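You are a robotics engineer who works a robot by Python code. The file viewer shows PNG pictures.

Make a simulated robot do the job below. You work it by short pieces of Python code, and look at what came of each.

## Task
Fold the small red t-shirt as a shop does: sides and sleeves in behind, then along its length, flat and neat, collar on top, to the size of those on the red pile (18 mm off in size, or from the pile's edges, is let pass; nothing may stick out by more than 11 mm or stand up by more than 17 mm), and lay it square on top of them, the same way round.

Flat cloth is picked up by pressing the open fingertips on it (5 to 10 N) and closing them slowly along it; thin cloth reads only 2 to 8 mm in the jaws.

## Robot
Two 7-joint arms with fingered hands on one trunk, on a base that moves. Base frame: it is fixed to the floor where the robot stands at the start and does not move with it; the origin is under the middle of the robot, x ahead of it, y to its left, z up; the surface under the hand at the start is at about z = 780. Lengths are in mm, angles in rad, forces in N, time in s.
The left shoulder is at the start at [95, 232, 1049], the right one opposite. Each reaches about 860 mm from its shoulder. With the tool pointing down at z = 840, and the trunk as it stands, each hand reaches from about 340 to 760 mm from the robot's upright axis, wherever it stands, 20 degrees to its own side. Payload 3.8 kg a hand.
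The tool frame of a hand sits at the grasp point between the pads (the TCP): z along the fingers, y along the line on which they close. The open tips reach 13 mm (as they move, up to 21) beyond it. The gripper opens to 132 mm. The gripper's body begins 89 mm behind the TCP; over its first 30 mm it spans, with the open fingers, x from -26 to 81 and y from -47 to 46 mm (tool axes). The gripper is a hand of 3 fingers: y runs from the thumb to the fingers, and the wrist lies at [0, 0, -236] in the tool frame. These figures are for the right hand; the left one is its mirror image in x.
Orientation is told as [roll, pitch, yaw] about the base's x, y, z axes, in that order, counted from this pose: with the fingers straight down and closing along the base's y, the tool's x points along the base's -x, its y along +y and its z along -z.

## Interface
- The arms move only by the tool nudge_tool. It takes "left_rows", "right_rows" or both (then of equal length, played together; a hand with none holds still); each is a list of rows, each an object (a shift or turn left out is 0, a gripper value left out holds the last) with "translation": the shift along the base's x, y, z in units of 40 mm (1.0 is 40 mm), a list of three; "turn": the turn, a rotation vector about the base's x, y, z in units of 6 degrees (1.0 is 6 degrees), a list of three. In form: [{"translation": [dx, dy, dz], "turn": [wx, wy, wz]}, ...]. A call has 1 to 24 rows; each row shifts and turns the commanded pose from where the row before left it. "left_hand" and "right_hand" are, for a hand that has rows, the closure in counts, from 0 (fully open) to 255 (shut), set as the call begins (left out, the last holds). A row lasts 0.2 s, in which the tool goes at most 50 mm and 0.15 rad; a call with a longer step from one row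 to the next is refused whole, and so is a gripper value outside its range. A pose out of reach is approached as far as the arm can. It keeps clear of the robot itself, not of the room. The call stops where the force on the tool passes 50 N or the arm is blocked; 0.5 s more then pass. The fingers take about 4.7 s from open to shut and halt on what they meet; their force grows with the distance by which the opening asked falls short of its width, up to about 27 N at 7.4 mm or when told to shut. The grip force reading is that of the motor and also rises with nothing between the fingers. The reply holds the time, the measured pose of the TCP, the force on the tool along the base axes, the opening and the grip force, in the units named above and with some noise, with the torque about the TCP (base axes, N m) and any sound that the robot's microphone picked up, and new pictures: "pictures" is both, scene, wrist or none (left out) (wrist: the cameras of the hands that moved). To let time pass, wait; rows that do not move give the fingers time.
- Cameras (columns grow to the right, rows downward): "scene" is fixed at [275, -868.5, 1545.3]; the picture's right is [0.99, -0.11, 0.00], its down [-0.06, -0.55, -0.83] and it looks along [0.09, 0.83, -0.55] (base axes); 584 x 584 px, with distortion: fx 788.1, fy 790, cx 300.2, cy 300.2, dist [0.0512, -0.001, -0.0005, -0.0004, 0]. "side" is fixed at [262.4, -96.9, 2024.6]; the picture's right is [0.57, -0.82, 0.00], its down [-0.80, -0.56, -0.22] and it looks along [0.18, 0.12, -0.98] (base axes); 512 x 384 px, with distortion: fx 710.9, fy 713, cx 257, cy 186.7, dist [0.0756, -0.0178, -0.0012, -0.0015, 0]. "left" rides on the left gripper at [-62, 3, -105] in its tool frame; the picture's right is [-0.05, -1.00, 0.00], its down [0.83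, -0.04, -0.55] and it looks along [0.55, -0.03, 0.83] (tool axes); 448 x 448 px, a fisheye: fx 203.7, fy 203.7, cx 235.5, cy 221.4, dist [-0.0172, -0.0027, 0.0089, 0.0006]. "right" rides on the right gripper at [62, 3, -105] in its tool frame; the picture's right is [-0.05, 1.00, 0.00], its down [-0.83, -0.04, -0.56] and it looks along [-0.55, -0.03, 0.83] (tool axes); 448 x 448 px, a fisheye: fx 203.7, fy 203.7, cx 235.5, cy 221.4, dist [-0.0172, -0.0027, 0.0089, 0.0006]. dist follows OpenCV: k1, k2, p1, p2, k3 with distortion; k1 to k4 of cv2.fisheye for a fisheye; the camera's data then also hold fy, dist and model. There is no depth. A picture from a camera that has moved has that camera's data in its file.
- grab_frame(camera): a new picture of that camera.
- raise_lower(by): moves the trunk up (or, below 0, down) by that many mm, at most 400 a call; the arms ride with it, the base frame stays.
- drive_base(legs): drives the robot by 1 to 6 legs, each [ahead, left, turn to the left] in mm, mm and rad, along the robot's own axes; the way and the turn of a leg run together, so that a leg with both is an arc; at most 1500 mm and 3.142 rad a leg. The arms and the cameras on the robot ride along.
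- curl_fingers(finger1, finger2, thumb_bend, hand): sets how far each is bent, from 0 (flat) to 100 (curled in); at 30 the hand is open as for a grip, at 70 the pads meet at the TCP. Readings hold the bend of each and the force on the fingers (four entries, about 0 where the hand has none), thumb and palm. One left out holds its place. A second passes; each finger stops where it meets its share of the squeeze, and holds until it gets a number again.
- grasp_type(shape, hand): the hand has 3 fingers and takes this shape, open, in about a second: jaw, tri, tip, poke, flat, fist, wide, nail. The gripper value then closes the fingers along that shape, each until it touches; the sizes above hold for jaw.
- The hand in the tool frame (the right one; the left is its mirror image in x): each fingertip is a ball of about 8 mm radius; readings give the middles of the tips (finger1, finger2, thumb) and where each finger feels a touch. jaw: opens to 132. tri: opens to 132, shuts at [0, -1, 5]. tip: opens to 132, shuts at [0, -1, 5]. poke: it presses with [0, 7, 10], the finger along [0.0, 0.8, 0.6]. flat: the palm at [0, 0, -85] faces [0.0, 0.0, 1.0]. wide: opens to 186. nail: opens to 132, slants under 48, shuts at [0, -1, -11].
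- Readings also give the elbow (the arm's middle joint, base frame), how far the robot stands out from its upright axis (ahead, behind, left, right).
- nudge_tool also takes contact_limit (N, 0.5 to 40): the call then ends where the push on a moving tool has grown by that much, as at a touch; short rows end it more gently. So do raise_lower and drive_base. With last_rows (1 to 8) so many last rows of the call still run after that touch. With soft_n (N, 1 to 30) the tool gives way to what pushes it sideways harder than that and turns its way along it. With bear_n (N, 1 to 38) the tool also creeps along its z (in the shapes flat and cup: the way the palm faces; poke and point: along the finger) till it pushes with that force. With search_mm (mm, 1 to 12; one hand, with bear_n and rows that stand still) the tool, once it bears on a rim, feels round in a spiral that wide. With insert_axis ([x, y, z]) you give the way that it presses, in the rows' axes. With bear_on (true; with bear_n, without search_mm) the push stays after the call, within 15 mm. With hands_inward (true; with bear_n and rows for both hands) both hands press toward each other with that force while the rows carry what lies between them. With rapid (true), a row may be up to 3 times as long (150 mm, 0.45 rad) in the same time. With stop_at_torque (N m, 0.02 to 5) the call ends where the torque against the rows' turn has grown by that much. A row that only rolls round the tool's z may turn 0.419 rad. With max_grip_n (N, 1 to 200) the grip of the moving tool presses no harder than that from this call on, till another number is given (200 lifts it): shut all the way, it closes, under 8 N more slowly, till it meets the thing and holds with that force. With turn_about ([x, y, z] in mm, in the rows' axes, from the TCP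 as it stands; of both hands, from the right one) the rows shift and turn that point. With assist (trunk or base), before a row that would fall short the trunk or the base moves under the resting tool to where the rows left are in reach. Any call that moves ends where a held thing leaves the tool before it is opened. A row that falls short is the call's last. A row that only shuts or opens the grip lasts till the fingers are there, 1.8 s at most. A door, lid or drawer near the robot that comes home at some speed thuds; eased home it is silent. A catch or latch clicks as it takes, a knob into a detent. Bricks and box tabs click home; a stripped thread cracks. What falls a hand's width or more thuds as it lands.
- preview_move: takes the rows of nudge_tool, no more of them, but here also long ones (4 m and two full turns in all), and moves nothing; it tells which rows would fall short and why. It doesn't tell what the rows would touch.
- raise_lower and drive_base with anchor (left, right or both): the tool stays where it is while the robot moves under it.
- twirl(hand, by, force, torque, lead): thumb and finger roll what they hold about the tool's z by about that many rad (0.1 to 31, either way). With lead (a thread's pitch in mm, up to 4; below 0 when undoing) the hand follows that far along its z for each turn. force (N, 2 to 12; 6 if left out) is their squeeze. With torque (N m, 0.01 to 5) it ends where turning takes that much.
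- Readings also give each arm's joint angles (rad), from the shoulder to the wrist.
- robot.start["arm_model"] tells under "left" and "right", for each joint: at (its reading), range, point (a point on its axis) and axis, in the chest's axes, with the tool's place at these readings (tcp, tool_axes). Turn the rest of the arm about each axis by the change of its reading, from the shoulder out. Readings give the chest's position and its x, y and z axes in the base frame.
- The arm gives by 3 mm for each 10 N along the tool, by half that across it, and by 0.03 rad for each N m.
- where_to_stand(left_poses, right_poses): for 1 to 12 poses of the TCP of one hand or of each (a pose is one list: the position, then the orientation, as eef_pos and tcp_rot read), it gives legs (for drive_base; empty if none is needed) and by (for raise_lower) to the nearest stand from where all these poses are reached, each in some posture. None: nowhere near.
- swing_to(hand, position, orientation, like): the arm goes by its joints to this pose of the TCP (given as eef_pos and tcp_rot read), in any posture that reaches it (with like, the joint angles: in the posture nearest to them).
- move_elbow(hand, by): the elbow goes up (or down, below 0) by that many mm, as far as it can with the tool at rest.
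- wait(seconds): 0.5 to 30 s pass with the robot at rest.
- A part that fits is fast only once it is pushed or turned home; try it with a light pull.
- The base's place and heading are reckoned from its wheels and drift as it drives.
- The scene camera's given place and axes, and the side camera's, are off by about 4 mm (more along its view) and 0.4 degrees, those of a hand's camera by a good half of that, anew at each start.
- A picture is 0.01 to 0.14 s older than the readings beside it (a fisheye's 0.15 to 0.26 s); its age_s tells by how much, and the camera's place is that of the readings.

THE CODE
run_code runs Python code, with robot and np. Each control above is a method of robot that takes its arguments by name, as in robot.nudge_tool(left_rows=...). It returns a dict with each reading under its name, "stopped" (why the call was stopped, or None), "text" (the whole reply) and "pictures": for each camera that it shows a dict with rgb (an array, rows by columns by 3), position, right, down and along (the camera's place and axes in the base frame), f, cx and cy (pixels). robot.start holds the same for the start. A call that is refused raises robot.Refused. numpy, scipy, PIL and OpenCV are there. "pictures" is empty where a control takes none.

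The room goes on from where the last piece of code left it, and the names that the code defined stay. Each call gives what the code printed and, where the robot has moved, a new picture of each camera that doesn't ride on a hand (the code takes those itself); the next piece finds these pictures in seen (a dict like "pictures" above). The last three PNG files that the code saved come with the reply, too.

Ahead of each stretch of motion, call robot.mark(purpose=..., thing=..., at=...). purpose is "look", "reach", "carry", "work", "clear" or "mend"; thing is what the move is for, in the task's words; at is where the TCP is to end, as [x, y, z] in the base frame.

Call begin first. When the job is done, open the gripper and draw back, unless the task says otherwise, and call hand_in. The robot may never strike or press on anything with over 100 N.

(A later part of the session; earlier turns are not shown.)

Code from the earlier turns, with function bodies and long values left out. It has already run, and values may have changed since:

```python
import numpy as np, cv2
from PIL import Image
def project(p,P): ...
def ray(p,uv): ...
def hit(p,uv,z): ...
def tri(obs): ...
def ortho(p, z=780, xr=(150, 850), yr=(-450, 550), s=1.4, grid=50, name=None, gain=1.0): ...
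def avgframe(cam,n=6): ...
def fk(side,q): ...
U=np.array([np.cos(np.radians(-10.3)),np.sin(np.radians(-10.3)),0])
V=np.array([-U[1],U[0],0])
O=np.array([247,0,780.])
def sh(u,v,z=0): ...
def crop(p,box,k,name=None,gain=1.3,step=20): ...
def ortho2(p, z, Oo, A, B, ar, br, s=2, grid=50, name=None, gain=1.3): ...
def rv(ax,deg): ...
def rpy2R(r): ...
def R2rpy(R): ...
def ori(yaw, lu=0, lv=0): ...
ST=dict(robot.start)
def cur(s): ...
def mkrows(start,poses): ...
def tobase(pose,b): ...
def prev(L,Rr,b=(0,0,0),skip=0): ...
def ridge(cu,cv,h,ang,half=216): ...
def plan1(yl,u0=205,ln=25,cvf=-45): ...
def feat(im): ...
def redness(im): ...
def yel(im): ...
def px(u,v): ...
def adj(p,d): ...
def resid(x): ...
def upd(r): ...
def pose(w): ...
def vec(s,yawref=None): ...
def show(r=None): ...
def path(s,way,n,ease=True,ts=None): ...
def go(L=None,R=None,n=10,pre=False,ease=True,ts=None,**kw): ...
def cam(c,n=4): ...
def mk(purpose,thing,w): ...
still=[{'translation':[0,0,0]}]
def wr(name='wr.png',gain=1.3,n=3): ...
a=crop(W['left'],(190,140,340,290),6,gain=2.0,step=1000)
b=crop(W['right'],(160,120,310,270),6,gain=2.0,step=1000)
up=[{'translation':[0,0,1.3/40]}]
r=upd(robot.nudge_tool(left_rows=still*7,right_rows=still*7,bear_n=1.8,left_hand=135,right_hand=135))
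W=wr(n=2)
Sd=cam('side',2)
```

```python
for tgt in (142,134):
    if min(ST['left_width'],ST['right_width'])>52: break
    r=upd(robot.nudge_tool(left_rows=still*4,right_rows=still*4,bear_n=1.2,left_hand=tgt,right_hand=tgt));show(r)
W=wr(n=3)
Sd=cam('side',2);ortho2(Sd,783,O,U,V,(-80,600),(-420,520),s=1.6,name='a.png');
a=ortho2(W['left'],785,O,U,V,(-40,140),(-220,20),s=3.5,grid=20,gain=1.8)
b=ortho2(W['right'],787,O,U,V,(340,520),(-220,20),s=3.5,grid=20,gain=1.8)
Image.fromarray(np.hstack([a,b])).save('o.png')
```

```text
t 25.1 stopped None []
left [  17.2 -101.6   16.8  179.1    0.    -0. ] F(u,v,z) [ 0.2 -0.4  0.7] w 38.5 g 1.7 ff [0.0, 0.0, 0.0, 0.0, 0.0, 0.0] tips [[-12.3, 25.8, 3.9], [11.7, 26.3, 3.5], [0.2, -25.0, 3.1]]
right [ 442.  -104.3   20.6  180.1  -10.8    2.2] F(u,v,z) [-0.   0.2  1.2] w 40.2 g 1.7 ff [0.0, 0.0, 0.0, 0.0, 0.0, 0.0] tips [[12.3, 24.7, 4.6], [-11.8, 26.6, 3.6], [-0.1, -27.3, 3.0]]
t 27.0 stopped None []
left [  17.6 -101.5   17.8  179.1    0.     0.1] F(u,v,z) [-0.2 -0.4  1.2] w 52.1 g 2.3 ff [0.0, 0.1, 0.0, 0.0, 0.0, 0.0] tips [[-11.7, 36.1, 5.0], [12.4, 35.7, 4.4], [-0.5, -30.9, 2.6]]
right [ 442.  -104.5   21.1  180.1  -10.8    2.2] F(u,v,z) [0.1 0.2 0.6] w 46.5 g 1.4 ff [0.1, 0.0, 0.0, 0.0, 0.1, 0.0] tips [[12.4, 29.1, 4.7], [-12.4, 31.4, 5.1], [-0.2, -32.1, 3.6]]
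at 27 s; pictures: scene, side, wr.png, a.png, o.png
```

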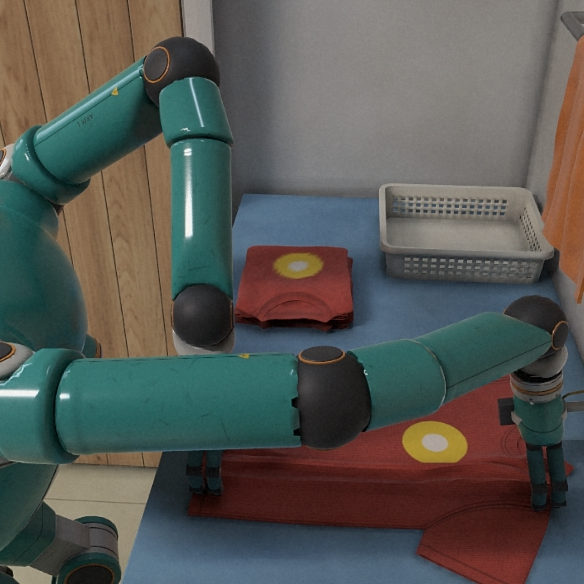

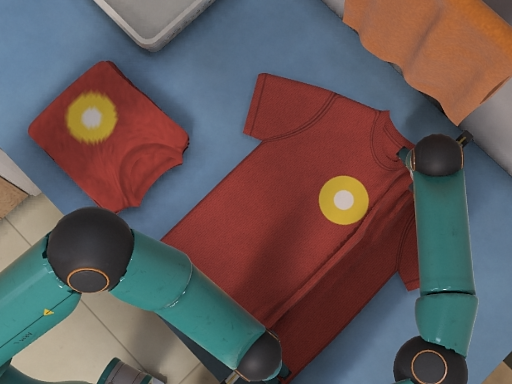

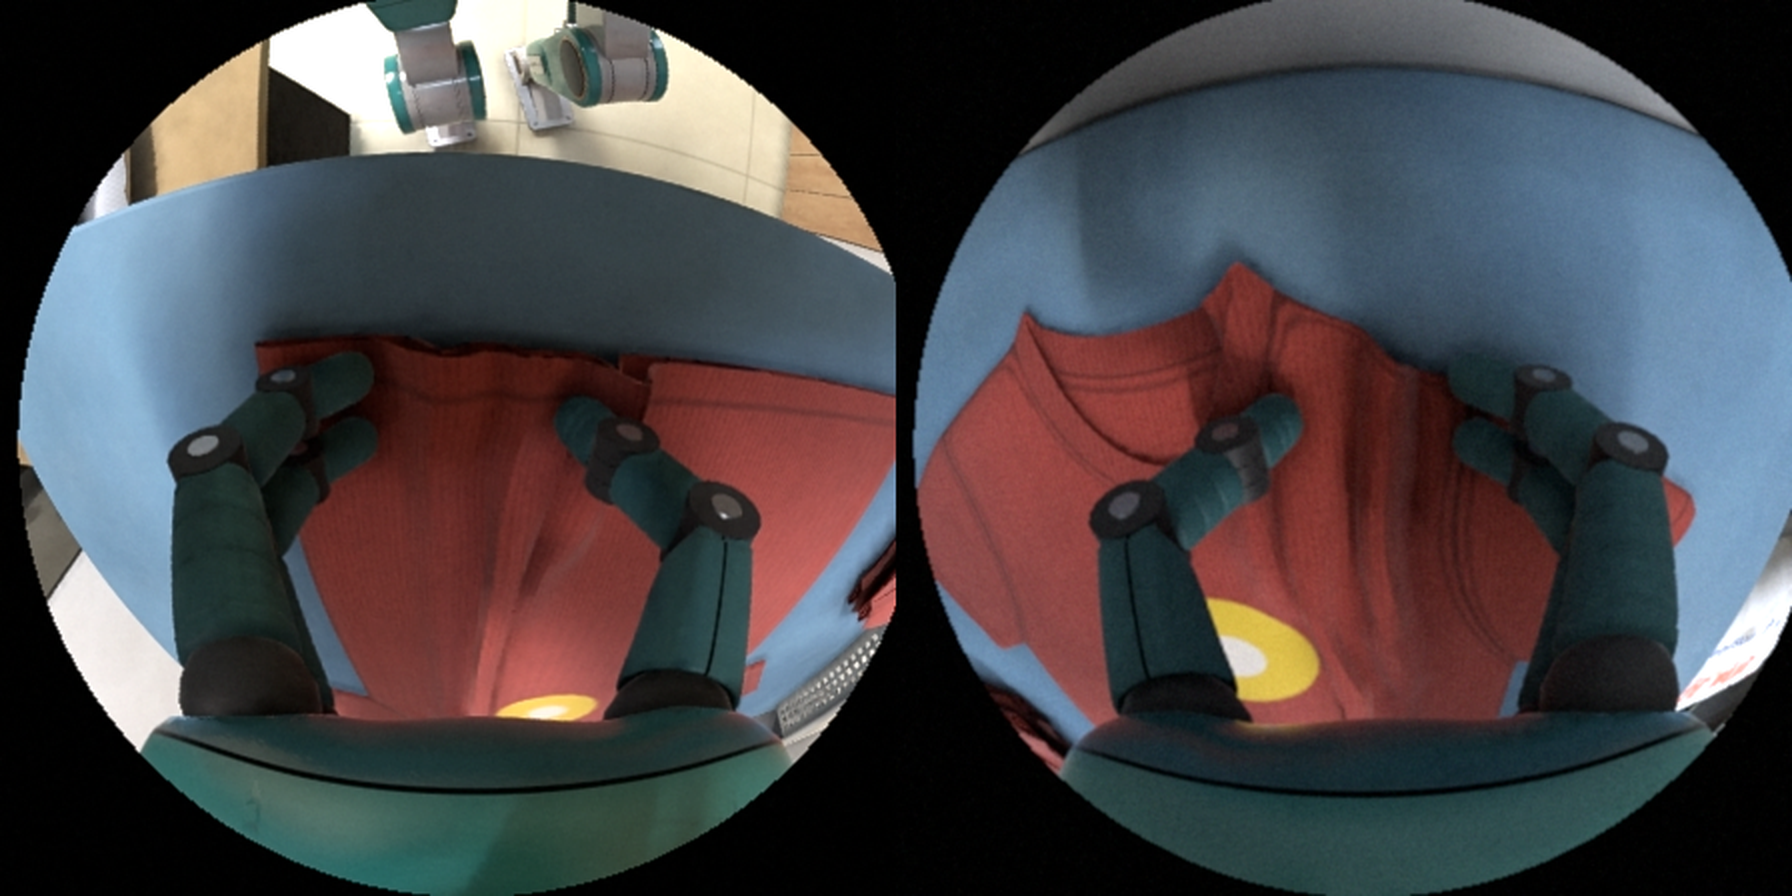

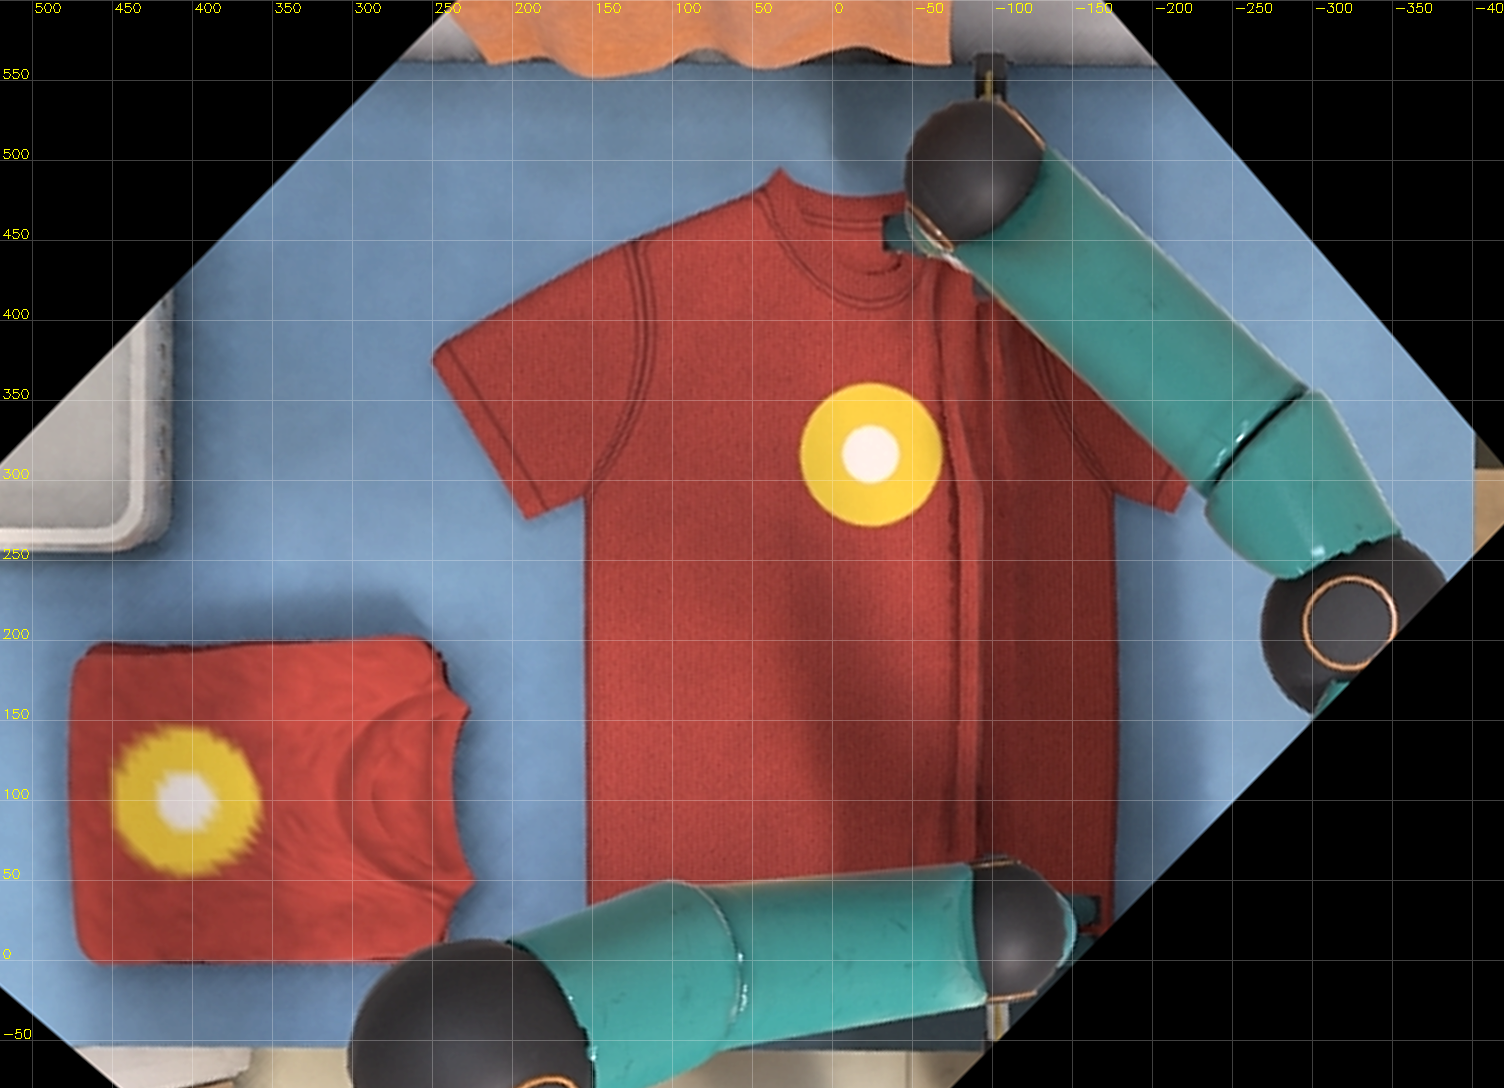

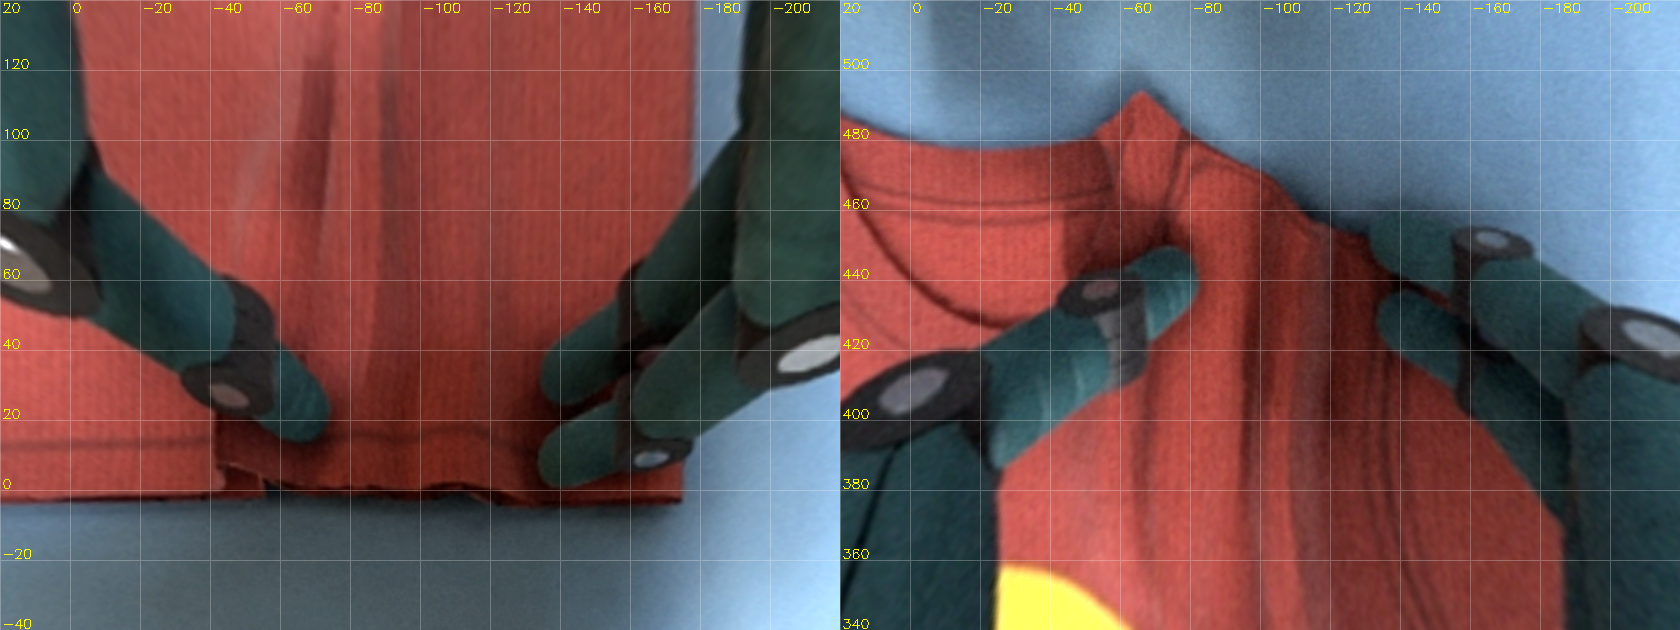

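```python
r=go(None,[(442,-104,23.8,180,-10.8,-4),(446,-126,23.8,180,-10.8,-4)],7,ts=[0.4,1],ease=False,bear_n=2.5)
W=wr(n=3)
Sd=cam('side',2);ortho2(Sd,783,O,U,V,(-80,600),(-420,520),s=1.6,name='a.png');
a=ortho2(W['left'],785,O,U,V,(-40,140),(-220,20),s=3.5,grid=20,gain=1.8)
b=ortho2(W['right'],786,O,U,V,(340,520),(-220,20),s=3.5,grid=20,gain=1.8)
Image.fromarray(np.hstack([a,b])).save('o.png')
```

```text
t 28.9 stopped None []
left [  17.5 -101.4   17.8  179.1    0.    -0. ] F(u,v,z) [ 0.2 -0.4  1.3] w 47.6 g 0.3 ff [0.1, 0.0, 0.0, 0.0, 0.0, 0.1] tips [[-12.4, 32.9, 5.2], [11.2, 34.1, 5.4], [-0.1, -30.7, 3.6]]
right [ 445.8 -124.6   24.8  179.9  -10.9   -3.9] F(u,v,z) [-0.5  0.7  3.3] w 63.7 g 0.0 ff [0.0, 0.1, 0.0, 0.0, 0.0, 0.0] tips [[12.4, 39.5, 4.9], [-11.9, 41.9, 4.8], [-0.2, -39.4, 3.0]]
at 29 s; pictures: scene, side, wr.png, a.png, o.png
```

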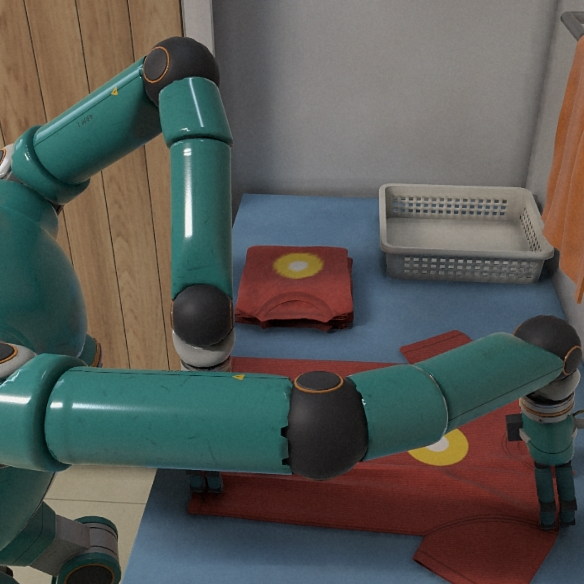

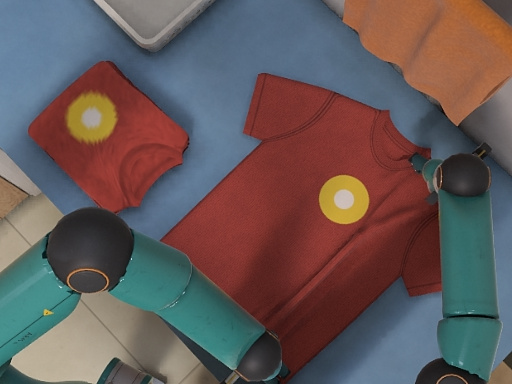

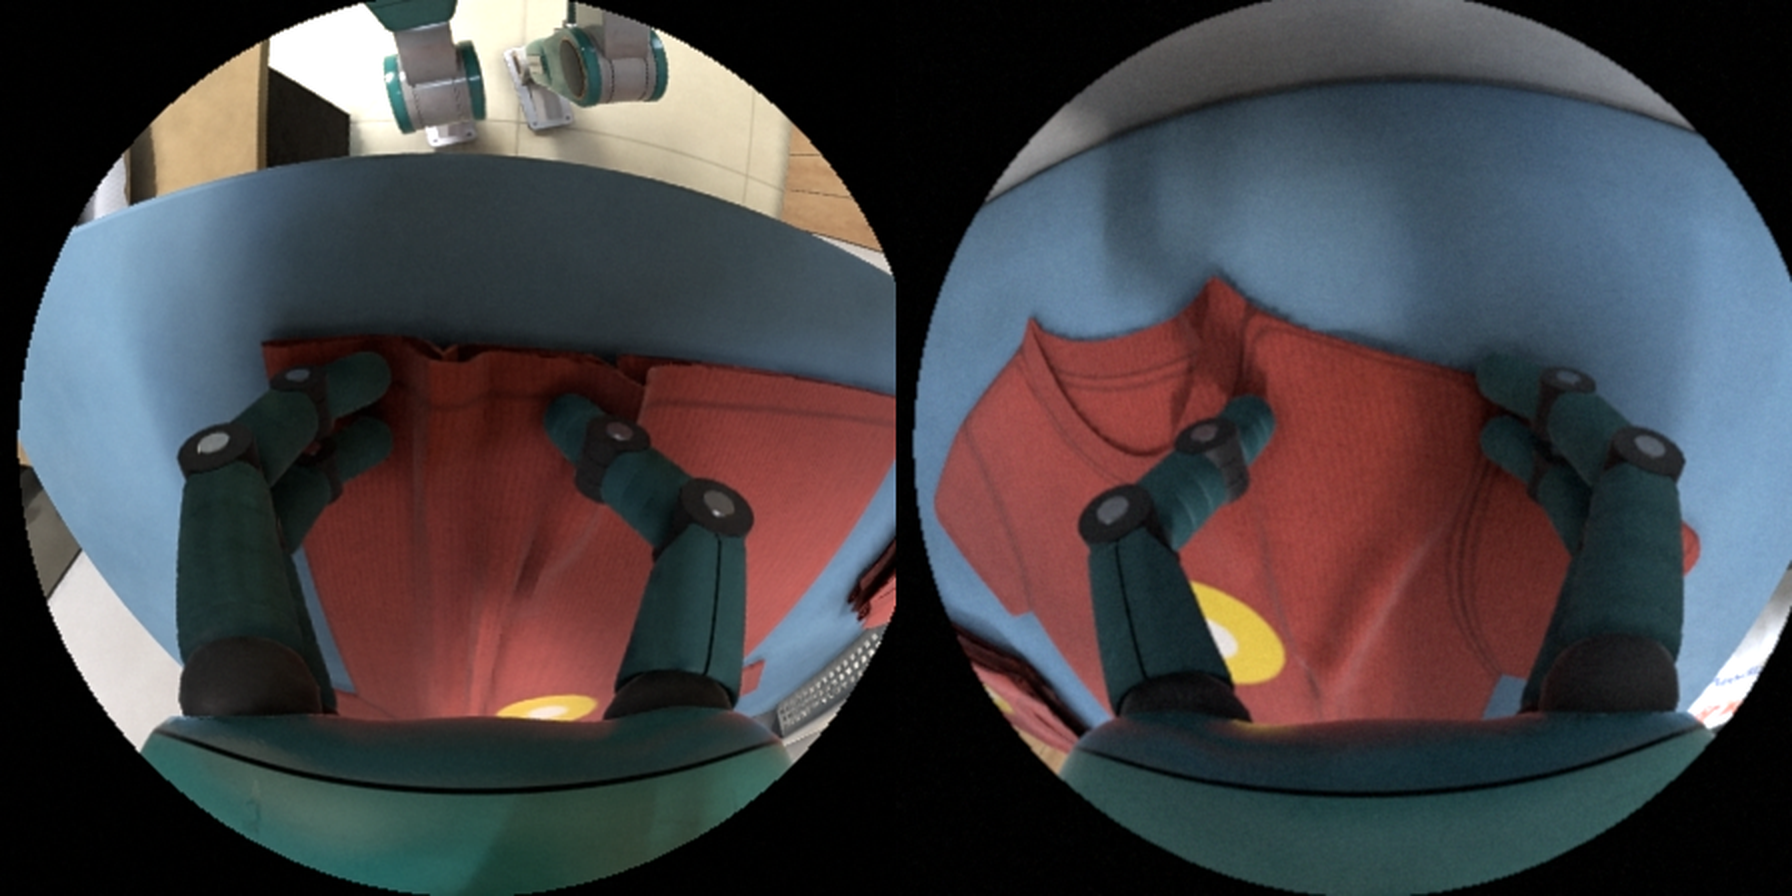

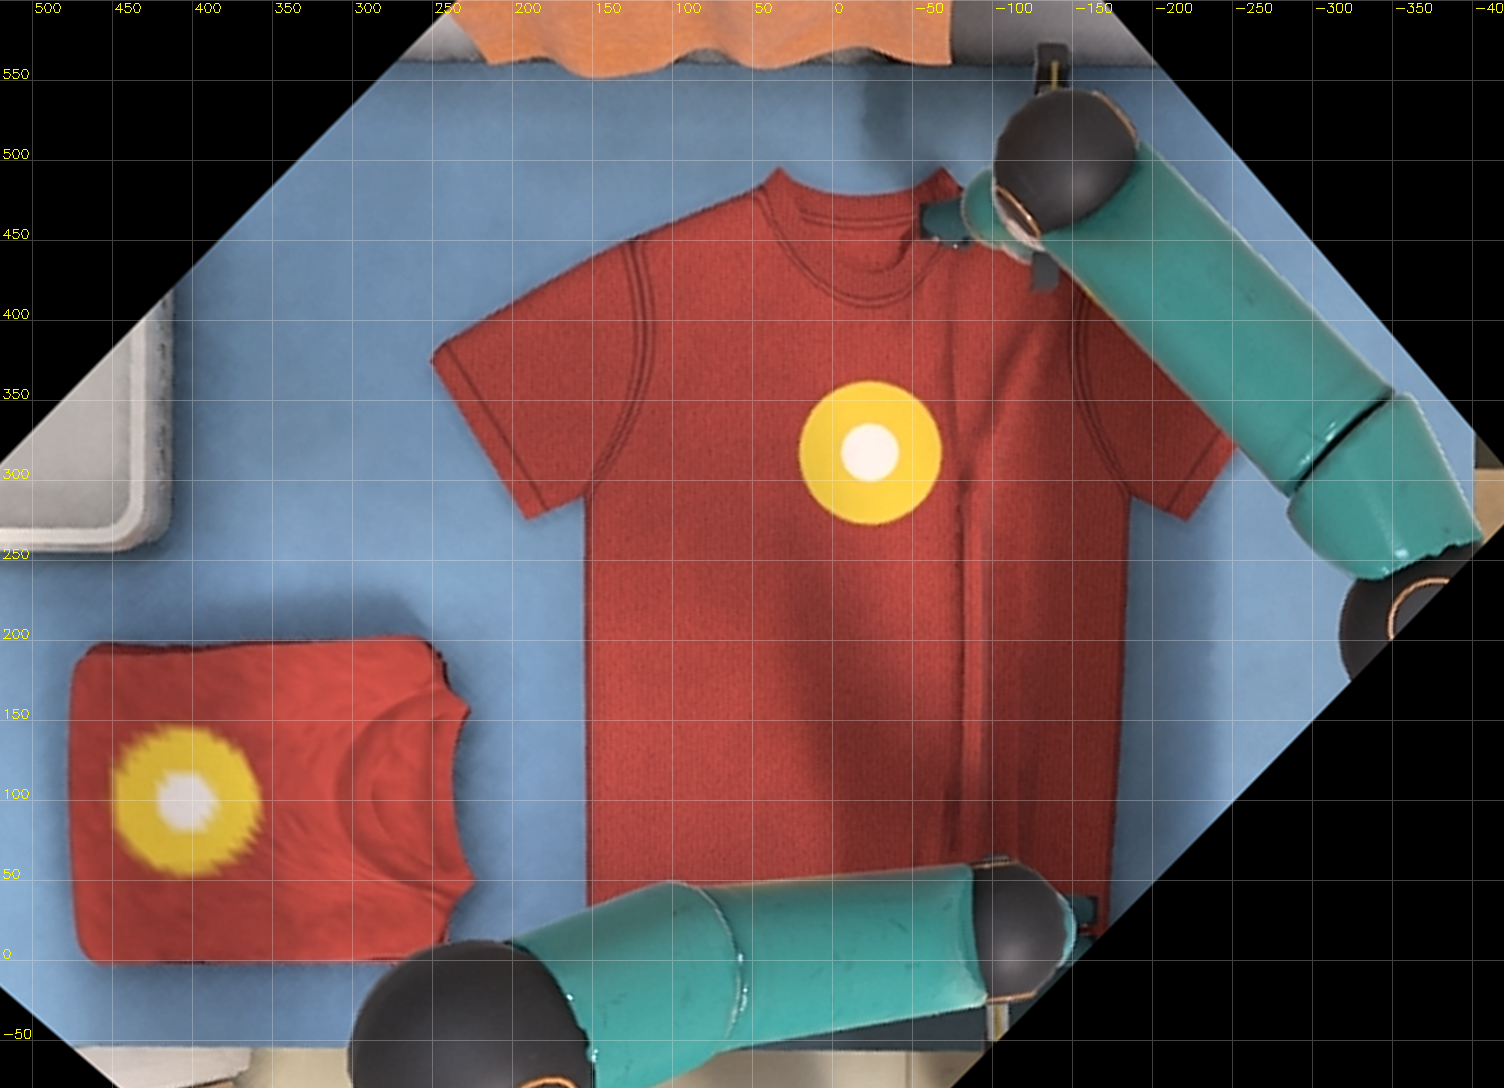

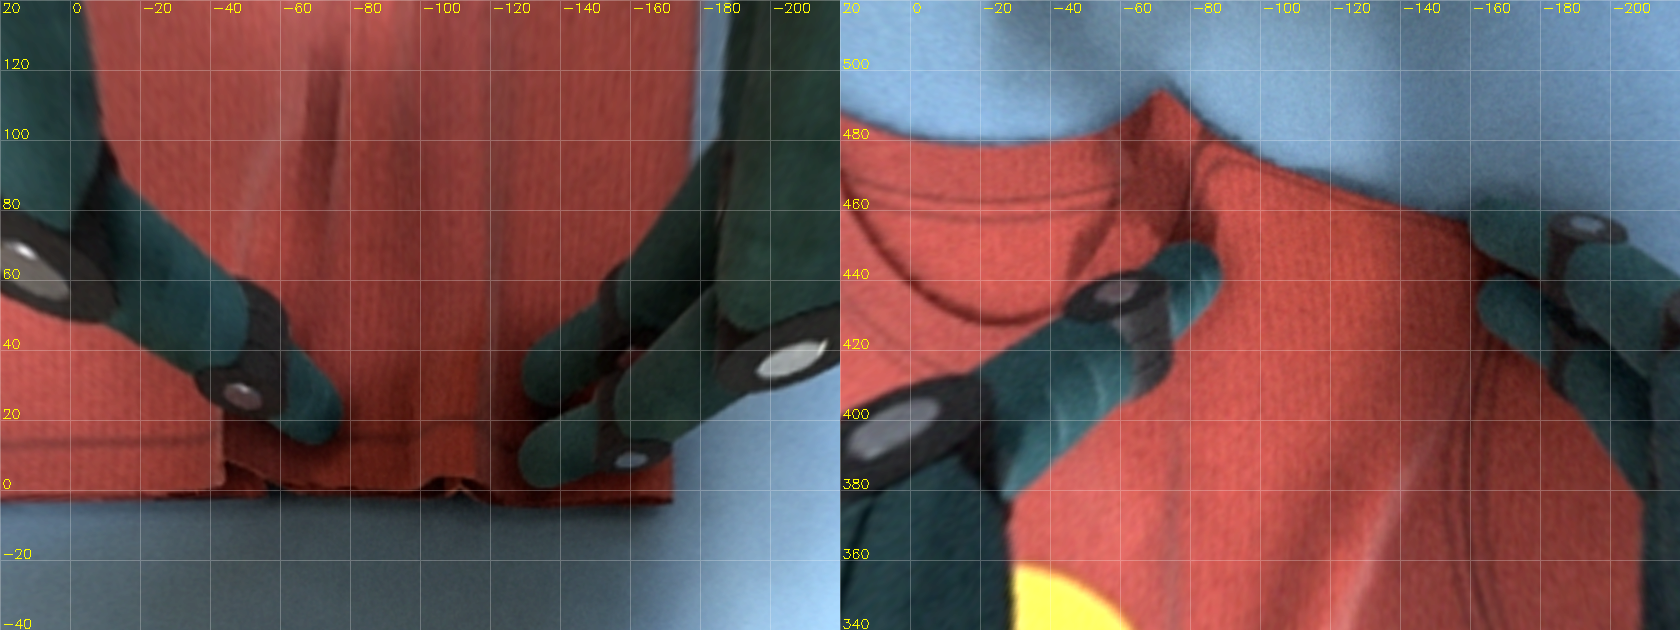

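```python
mk('reach','the t-shirt fold line, for a narrow single pleat',(17,-95,17))
r=go([(17,-100,27,179,0,0)],[(444,-121,32,180,-11,-1)],2,ease=False)
r=go([(17,-95,26,179,0,0)],[(441,-111,28,180,-11,2.5)],6,left_hand=201,right_hand=201)
W=wr(n=3)
a=ortho2(W['left'],785,O,U,V,(-40,140),(-220,20),s=3.5,grid=20,gain=1.8)
b=ortho2(W['right'],786,O,U,V,(340,520),(-220,20),s=3.5,grid=20,gain=1.8)
Image.fromarray(np.hstack([a,b])).save('o.png')
```

```text
t 29.9 stopped stopped in row 2 (left hand): the held thing left the tool; the commanded pose is now the measured one []
left [  17.4 -100.5   26.6  178.7    0.    -0. ] F(u,v,z) [0.  0.  0.1] w 59.8 g 0.2 ff [0.0, 0.0, 0.0, 0.1, 0.0, 0.0] tips [[-12.3, 38.1, 4.2], [12.2, 37.5, 4.6], [0.4, -38.7, 3.8]]
right [ 443.8 -121.9   29.9  180.3  -10.9   -1.1] F(u,v,z) [0.  0.4 0.1] w 62.3 g 0.0 ff [0.0, 0.0, 0.1, 0.0, 0.1, 0.0] tips [[12.4, 39.5, 4.9], [-11.8, 39.9, 5.5], [-0.2, -39.4, 3.0]]
t 31.6 stopped None []
left [ 16.6 -95.   26.6 179.1   0.   -0. ] F(u,v,z) [-0.   0.1  0.3] w 26.9 g 0.1 ff [0.0, 0.1, 0.0, 0.0, 0.0, 0.1] tips [[-11.6, 20.8, 4.7], [12.1, 20.7, 5.1], [-0.2, -23.1, 4.2]]
right [ 441.3 -110.6   28.1  180.2  -11.     2.5] F(u,v,z) [0.  0.3 0.2] w 28.3 g 0.1 ff [0.1, 0.0, 0.0, 0.0, 0.0, 0.0] tips [[12.0, 22.2, 4.4], [-12.0, 21.8, 4.6], [0.6, -23.3, 4.4]]
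at 32 s; pictures: scene, side, wr.png, o.png
```

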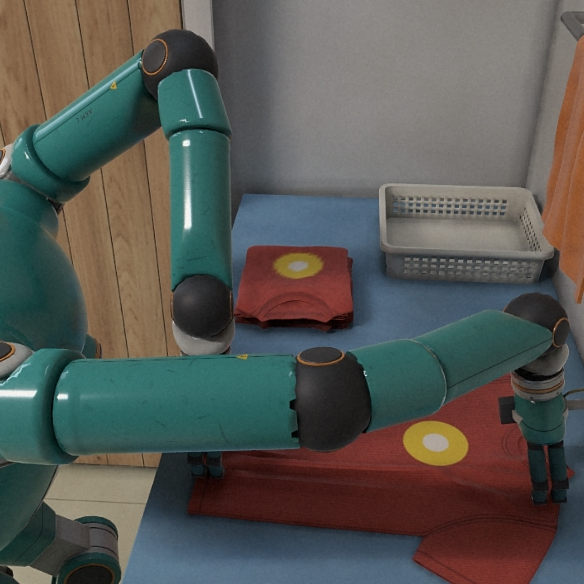

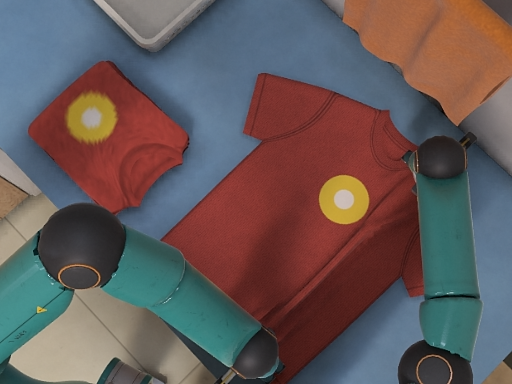

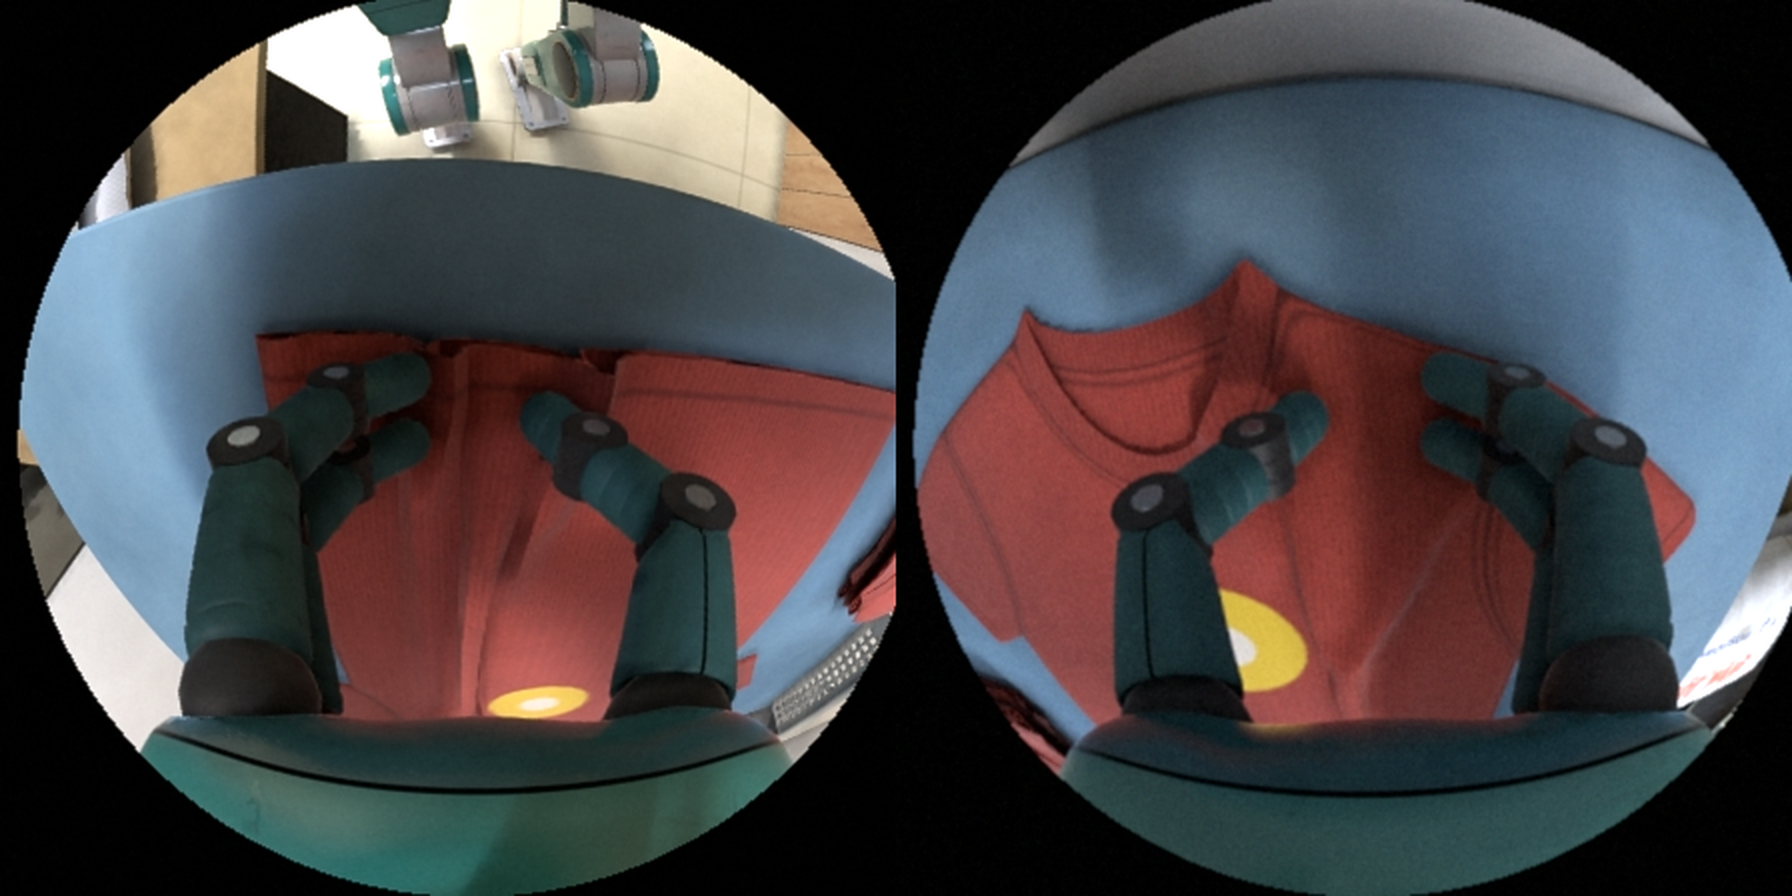

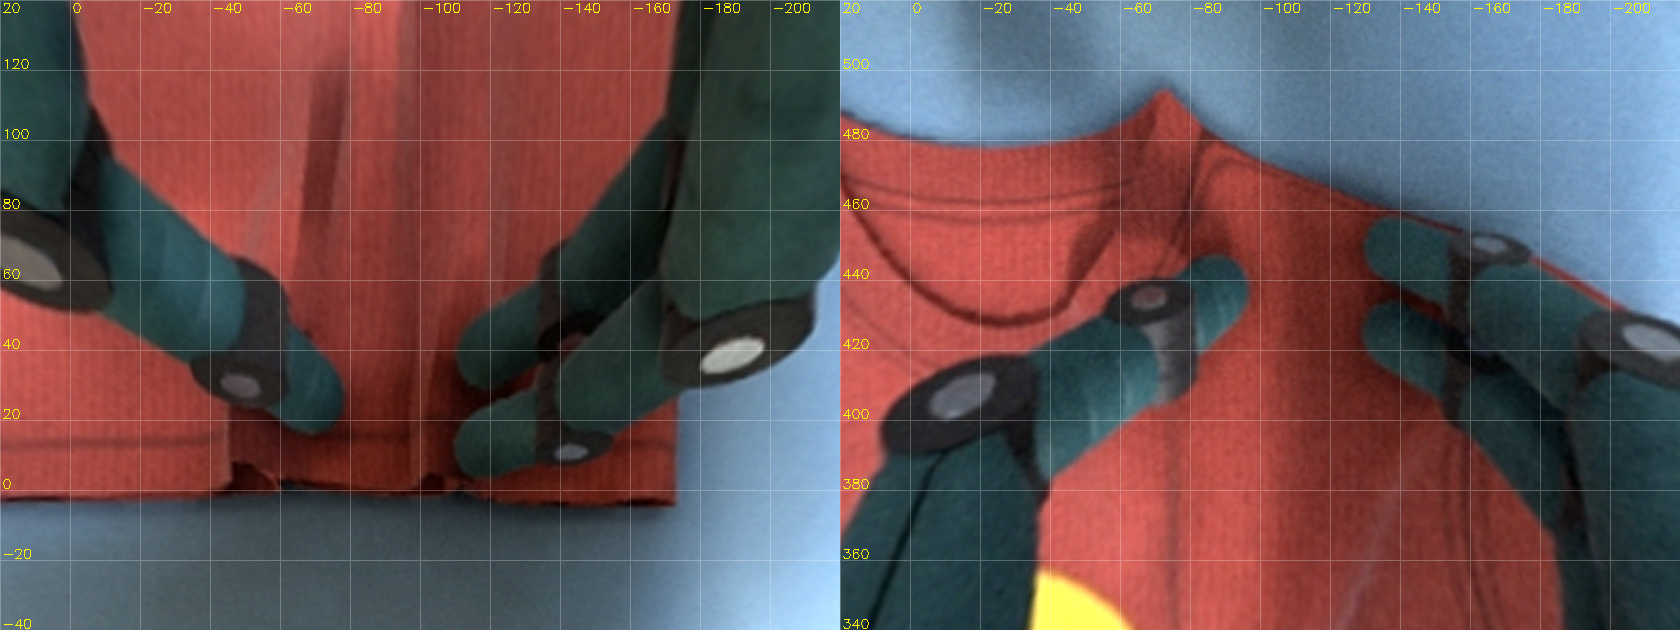

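```python
mk('work','pinch the t-shirt on its side fold line',(17,-95,16))
r=go([(17.5,-95,19,179,0,0)],[(441,-111,22,180,-11,2.5)],2,ease=False)
r=upd(robot.nudge_tool(left_rows=still*4,right_rows=still*4,bear_n=7));show(r)
r=upd(robot.nudge_tool(left_rows=still*3,right_rows=still*3,bear_n=7,left_hand=255,right_hand=255));show(r)
W=wr(n=3)
a=crop(W['left'],(190,140,340,290),6,gain=2.0,step=1000);b=crop(W['right'],(160,120,310,270),6,gain=2.0,step=1000)
Image.fromarray(np.hstack([a,b])).save('z.png')
Sd=cam('side',2);ortho2(Sd,783,O,U,V,(-80,600),(-420,520),s=1.6,name='a.png');
```

```text
t 32.5 stopped None []
left [ 17.7 -95.1  18.1 179.1   0.   -0. ] F(u,v,z) [0.  0.3 1. ] w 26.9 g 0.2 ff [0.0, 0.1, 0.1, 0.0, 0.0, 0.0] tips [[-12.0, 22.0, 5.2], [12.2, 21.8, 5.0], [-0.2, -23.1, 4.2]]
right [ 441.  -111.6   22.4  179.7  -11.     2.6] F(u,v,z) [-0.   0.1  0.4] w 28.3 g 0.1 ff [0.0, 0.1, 0.0, 0.1, 0.0, 0.1] tips [[12.0, 22.2, 4.4], [-12.0, 21.8, 4.6], [0.6, -23.3, 4.4]]
t 33.8 stopped None []
left [ 17.8 -95.3  16.9 179.1  -0.1  -0.1] F(u,v,z) [0.6 1.  7.3] w 28.0 g 0.0 ff [0.0, 0.0, 0.0, 0.0, 0.1, 0.0] tips [[-12.0, 22.0, 5.2], [12.2, 21.8, 5.0], [-0.2, -23.1, 4.2]]
right [ 441.3 -111.1   20.8  179.8  -11.2    2.4] F(u,v,z) [-0.3 -0.1  6.3] w 28.7 g 0.1 ff [0.0, 0.0, 0.1, 0.1, 0.0, 0.1] tips [[12.0, 22.2, 4.4], [-12.0, 21.8, 4.6], [0.6, -23.3, 4.4]]
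t 36.6 stopped None []
left [ 17.5 -95.7  17.8 179.1  -0.2   0.1] F(u,v,z) [ 0.4 -0.6  5.6] w 0.0 g 26.9 ff [0.0, 0.0, 0.0, 0.0, 0.0, 0.1] tips [[-12.3, 4.5, 4.4], [12.4, 3.9, 4.9], [-0.1, -10.1, 4.3]]
right [ 441.8 -112.    19.8  179.6  -11.3    2.6] F(u,v,z) [-1.2 -0.9  7.9] w 0.0 g 27.2 ff [0.1, 0.1, 0.0, 0.1, 0.0, 0.0] tips [[11.5, 4.0, 5.9], [-11.1, 8.1, 3.5], [0.1, -2.8, 2.6]]
at 37 s; pictures: scene, side, wr.png, z.png, a.png
```

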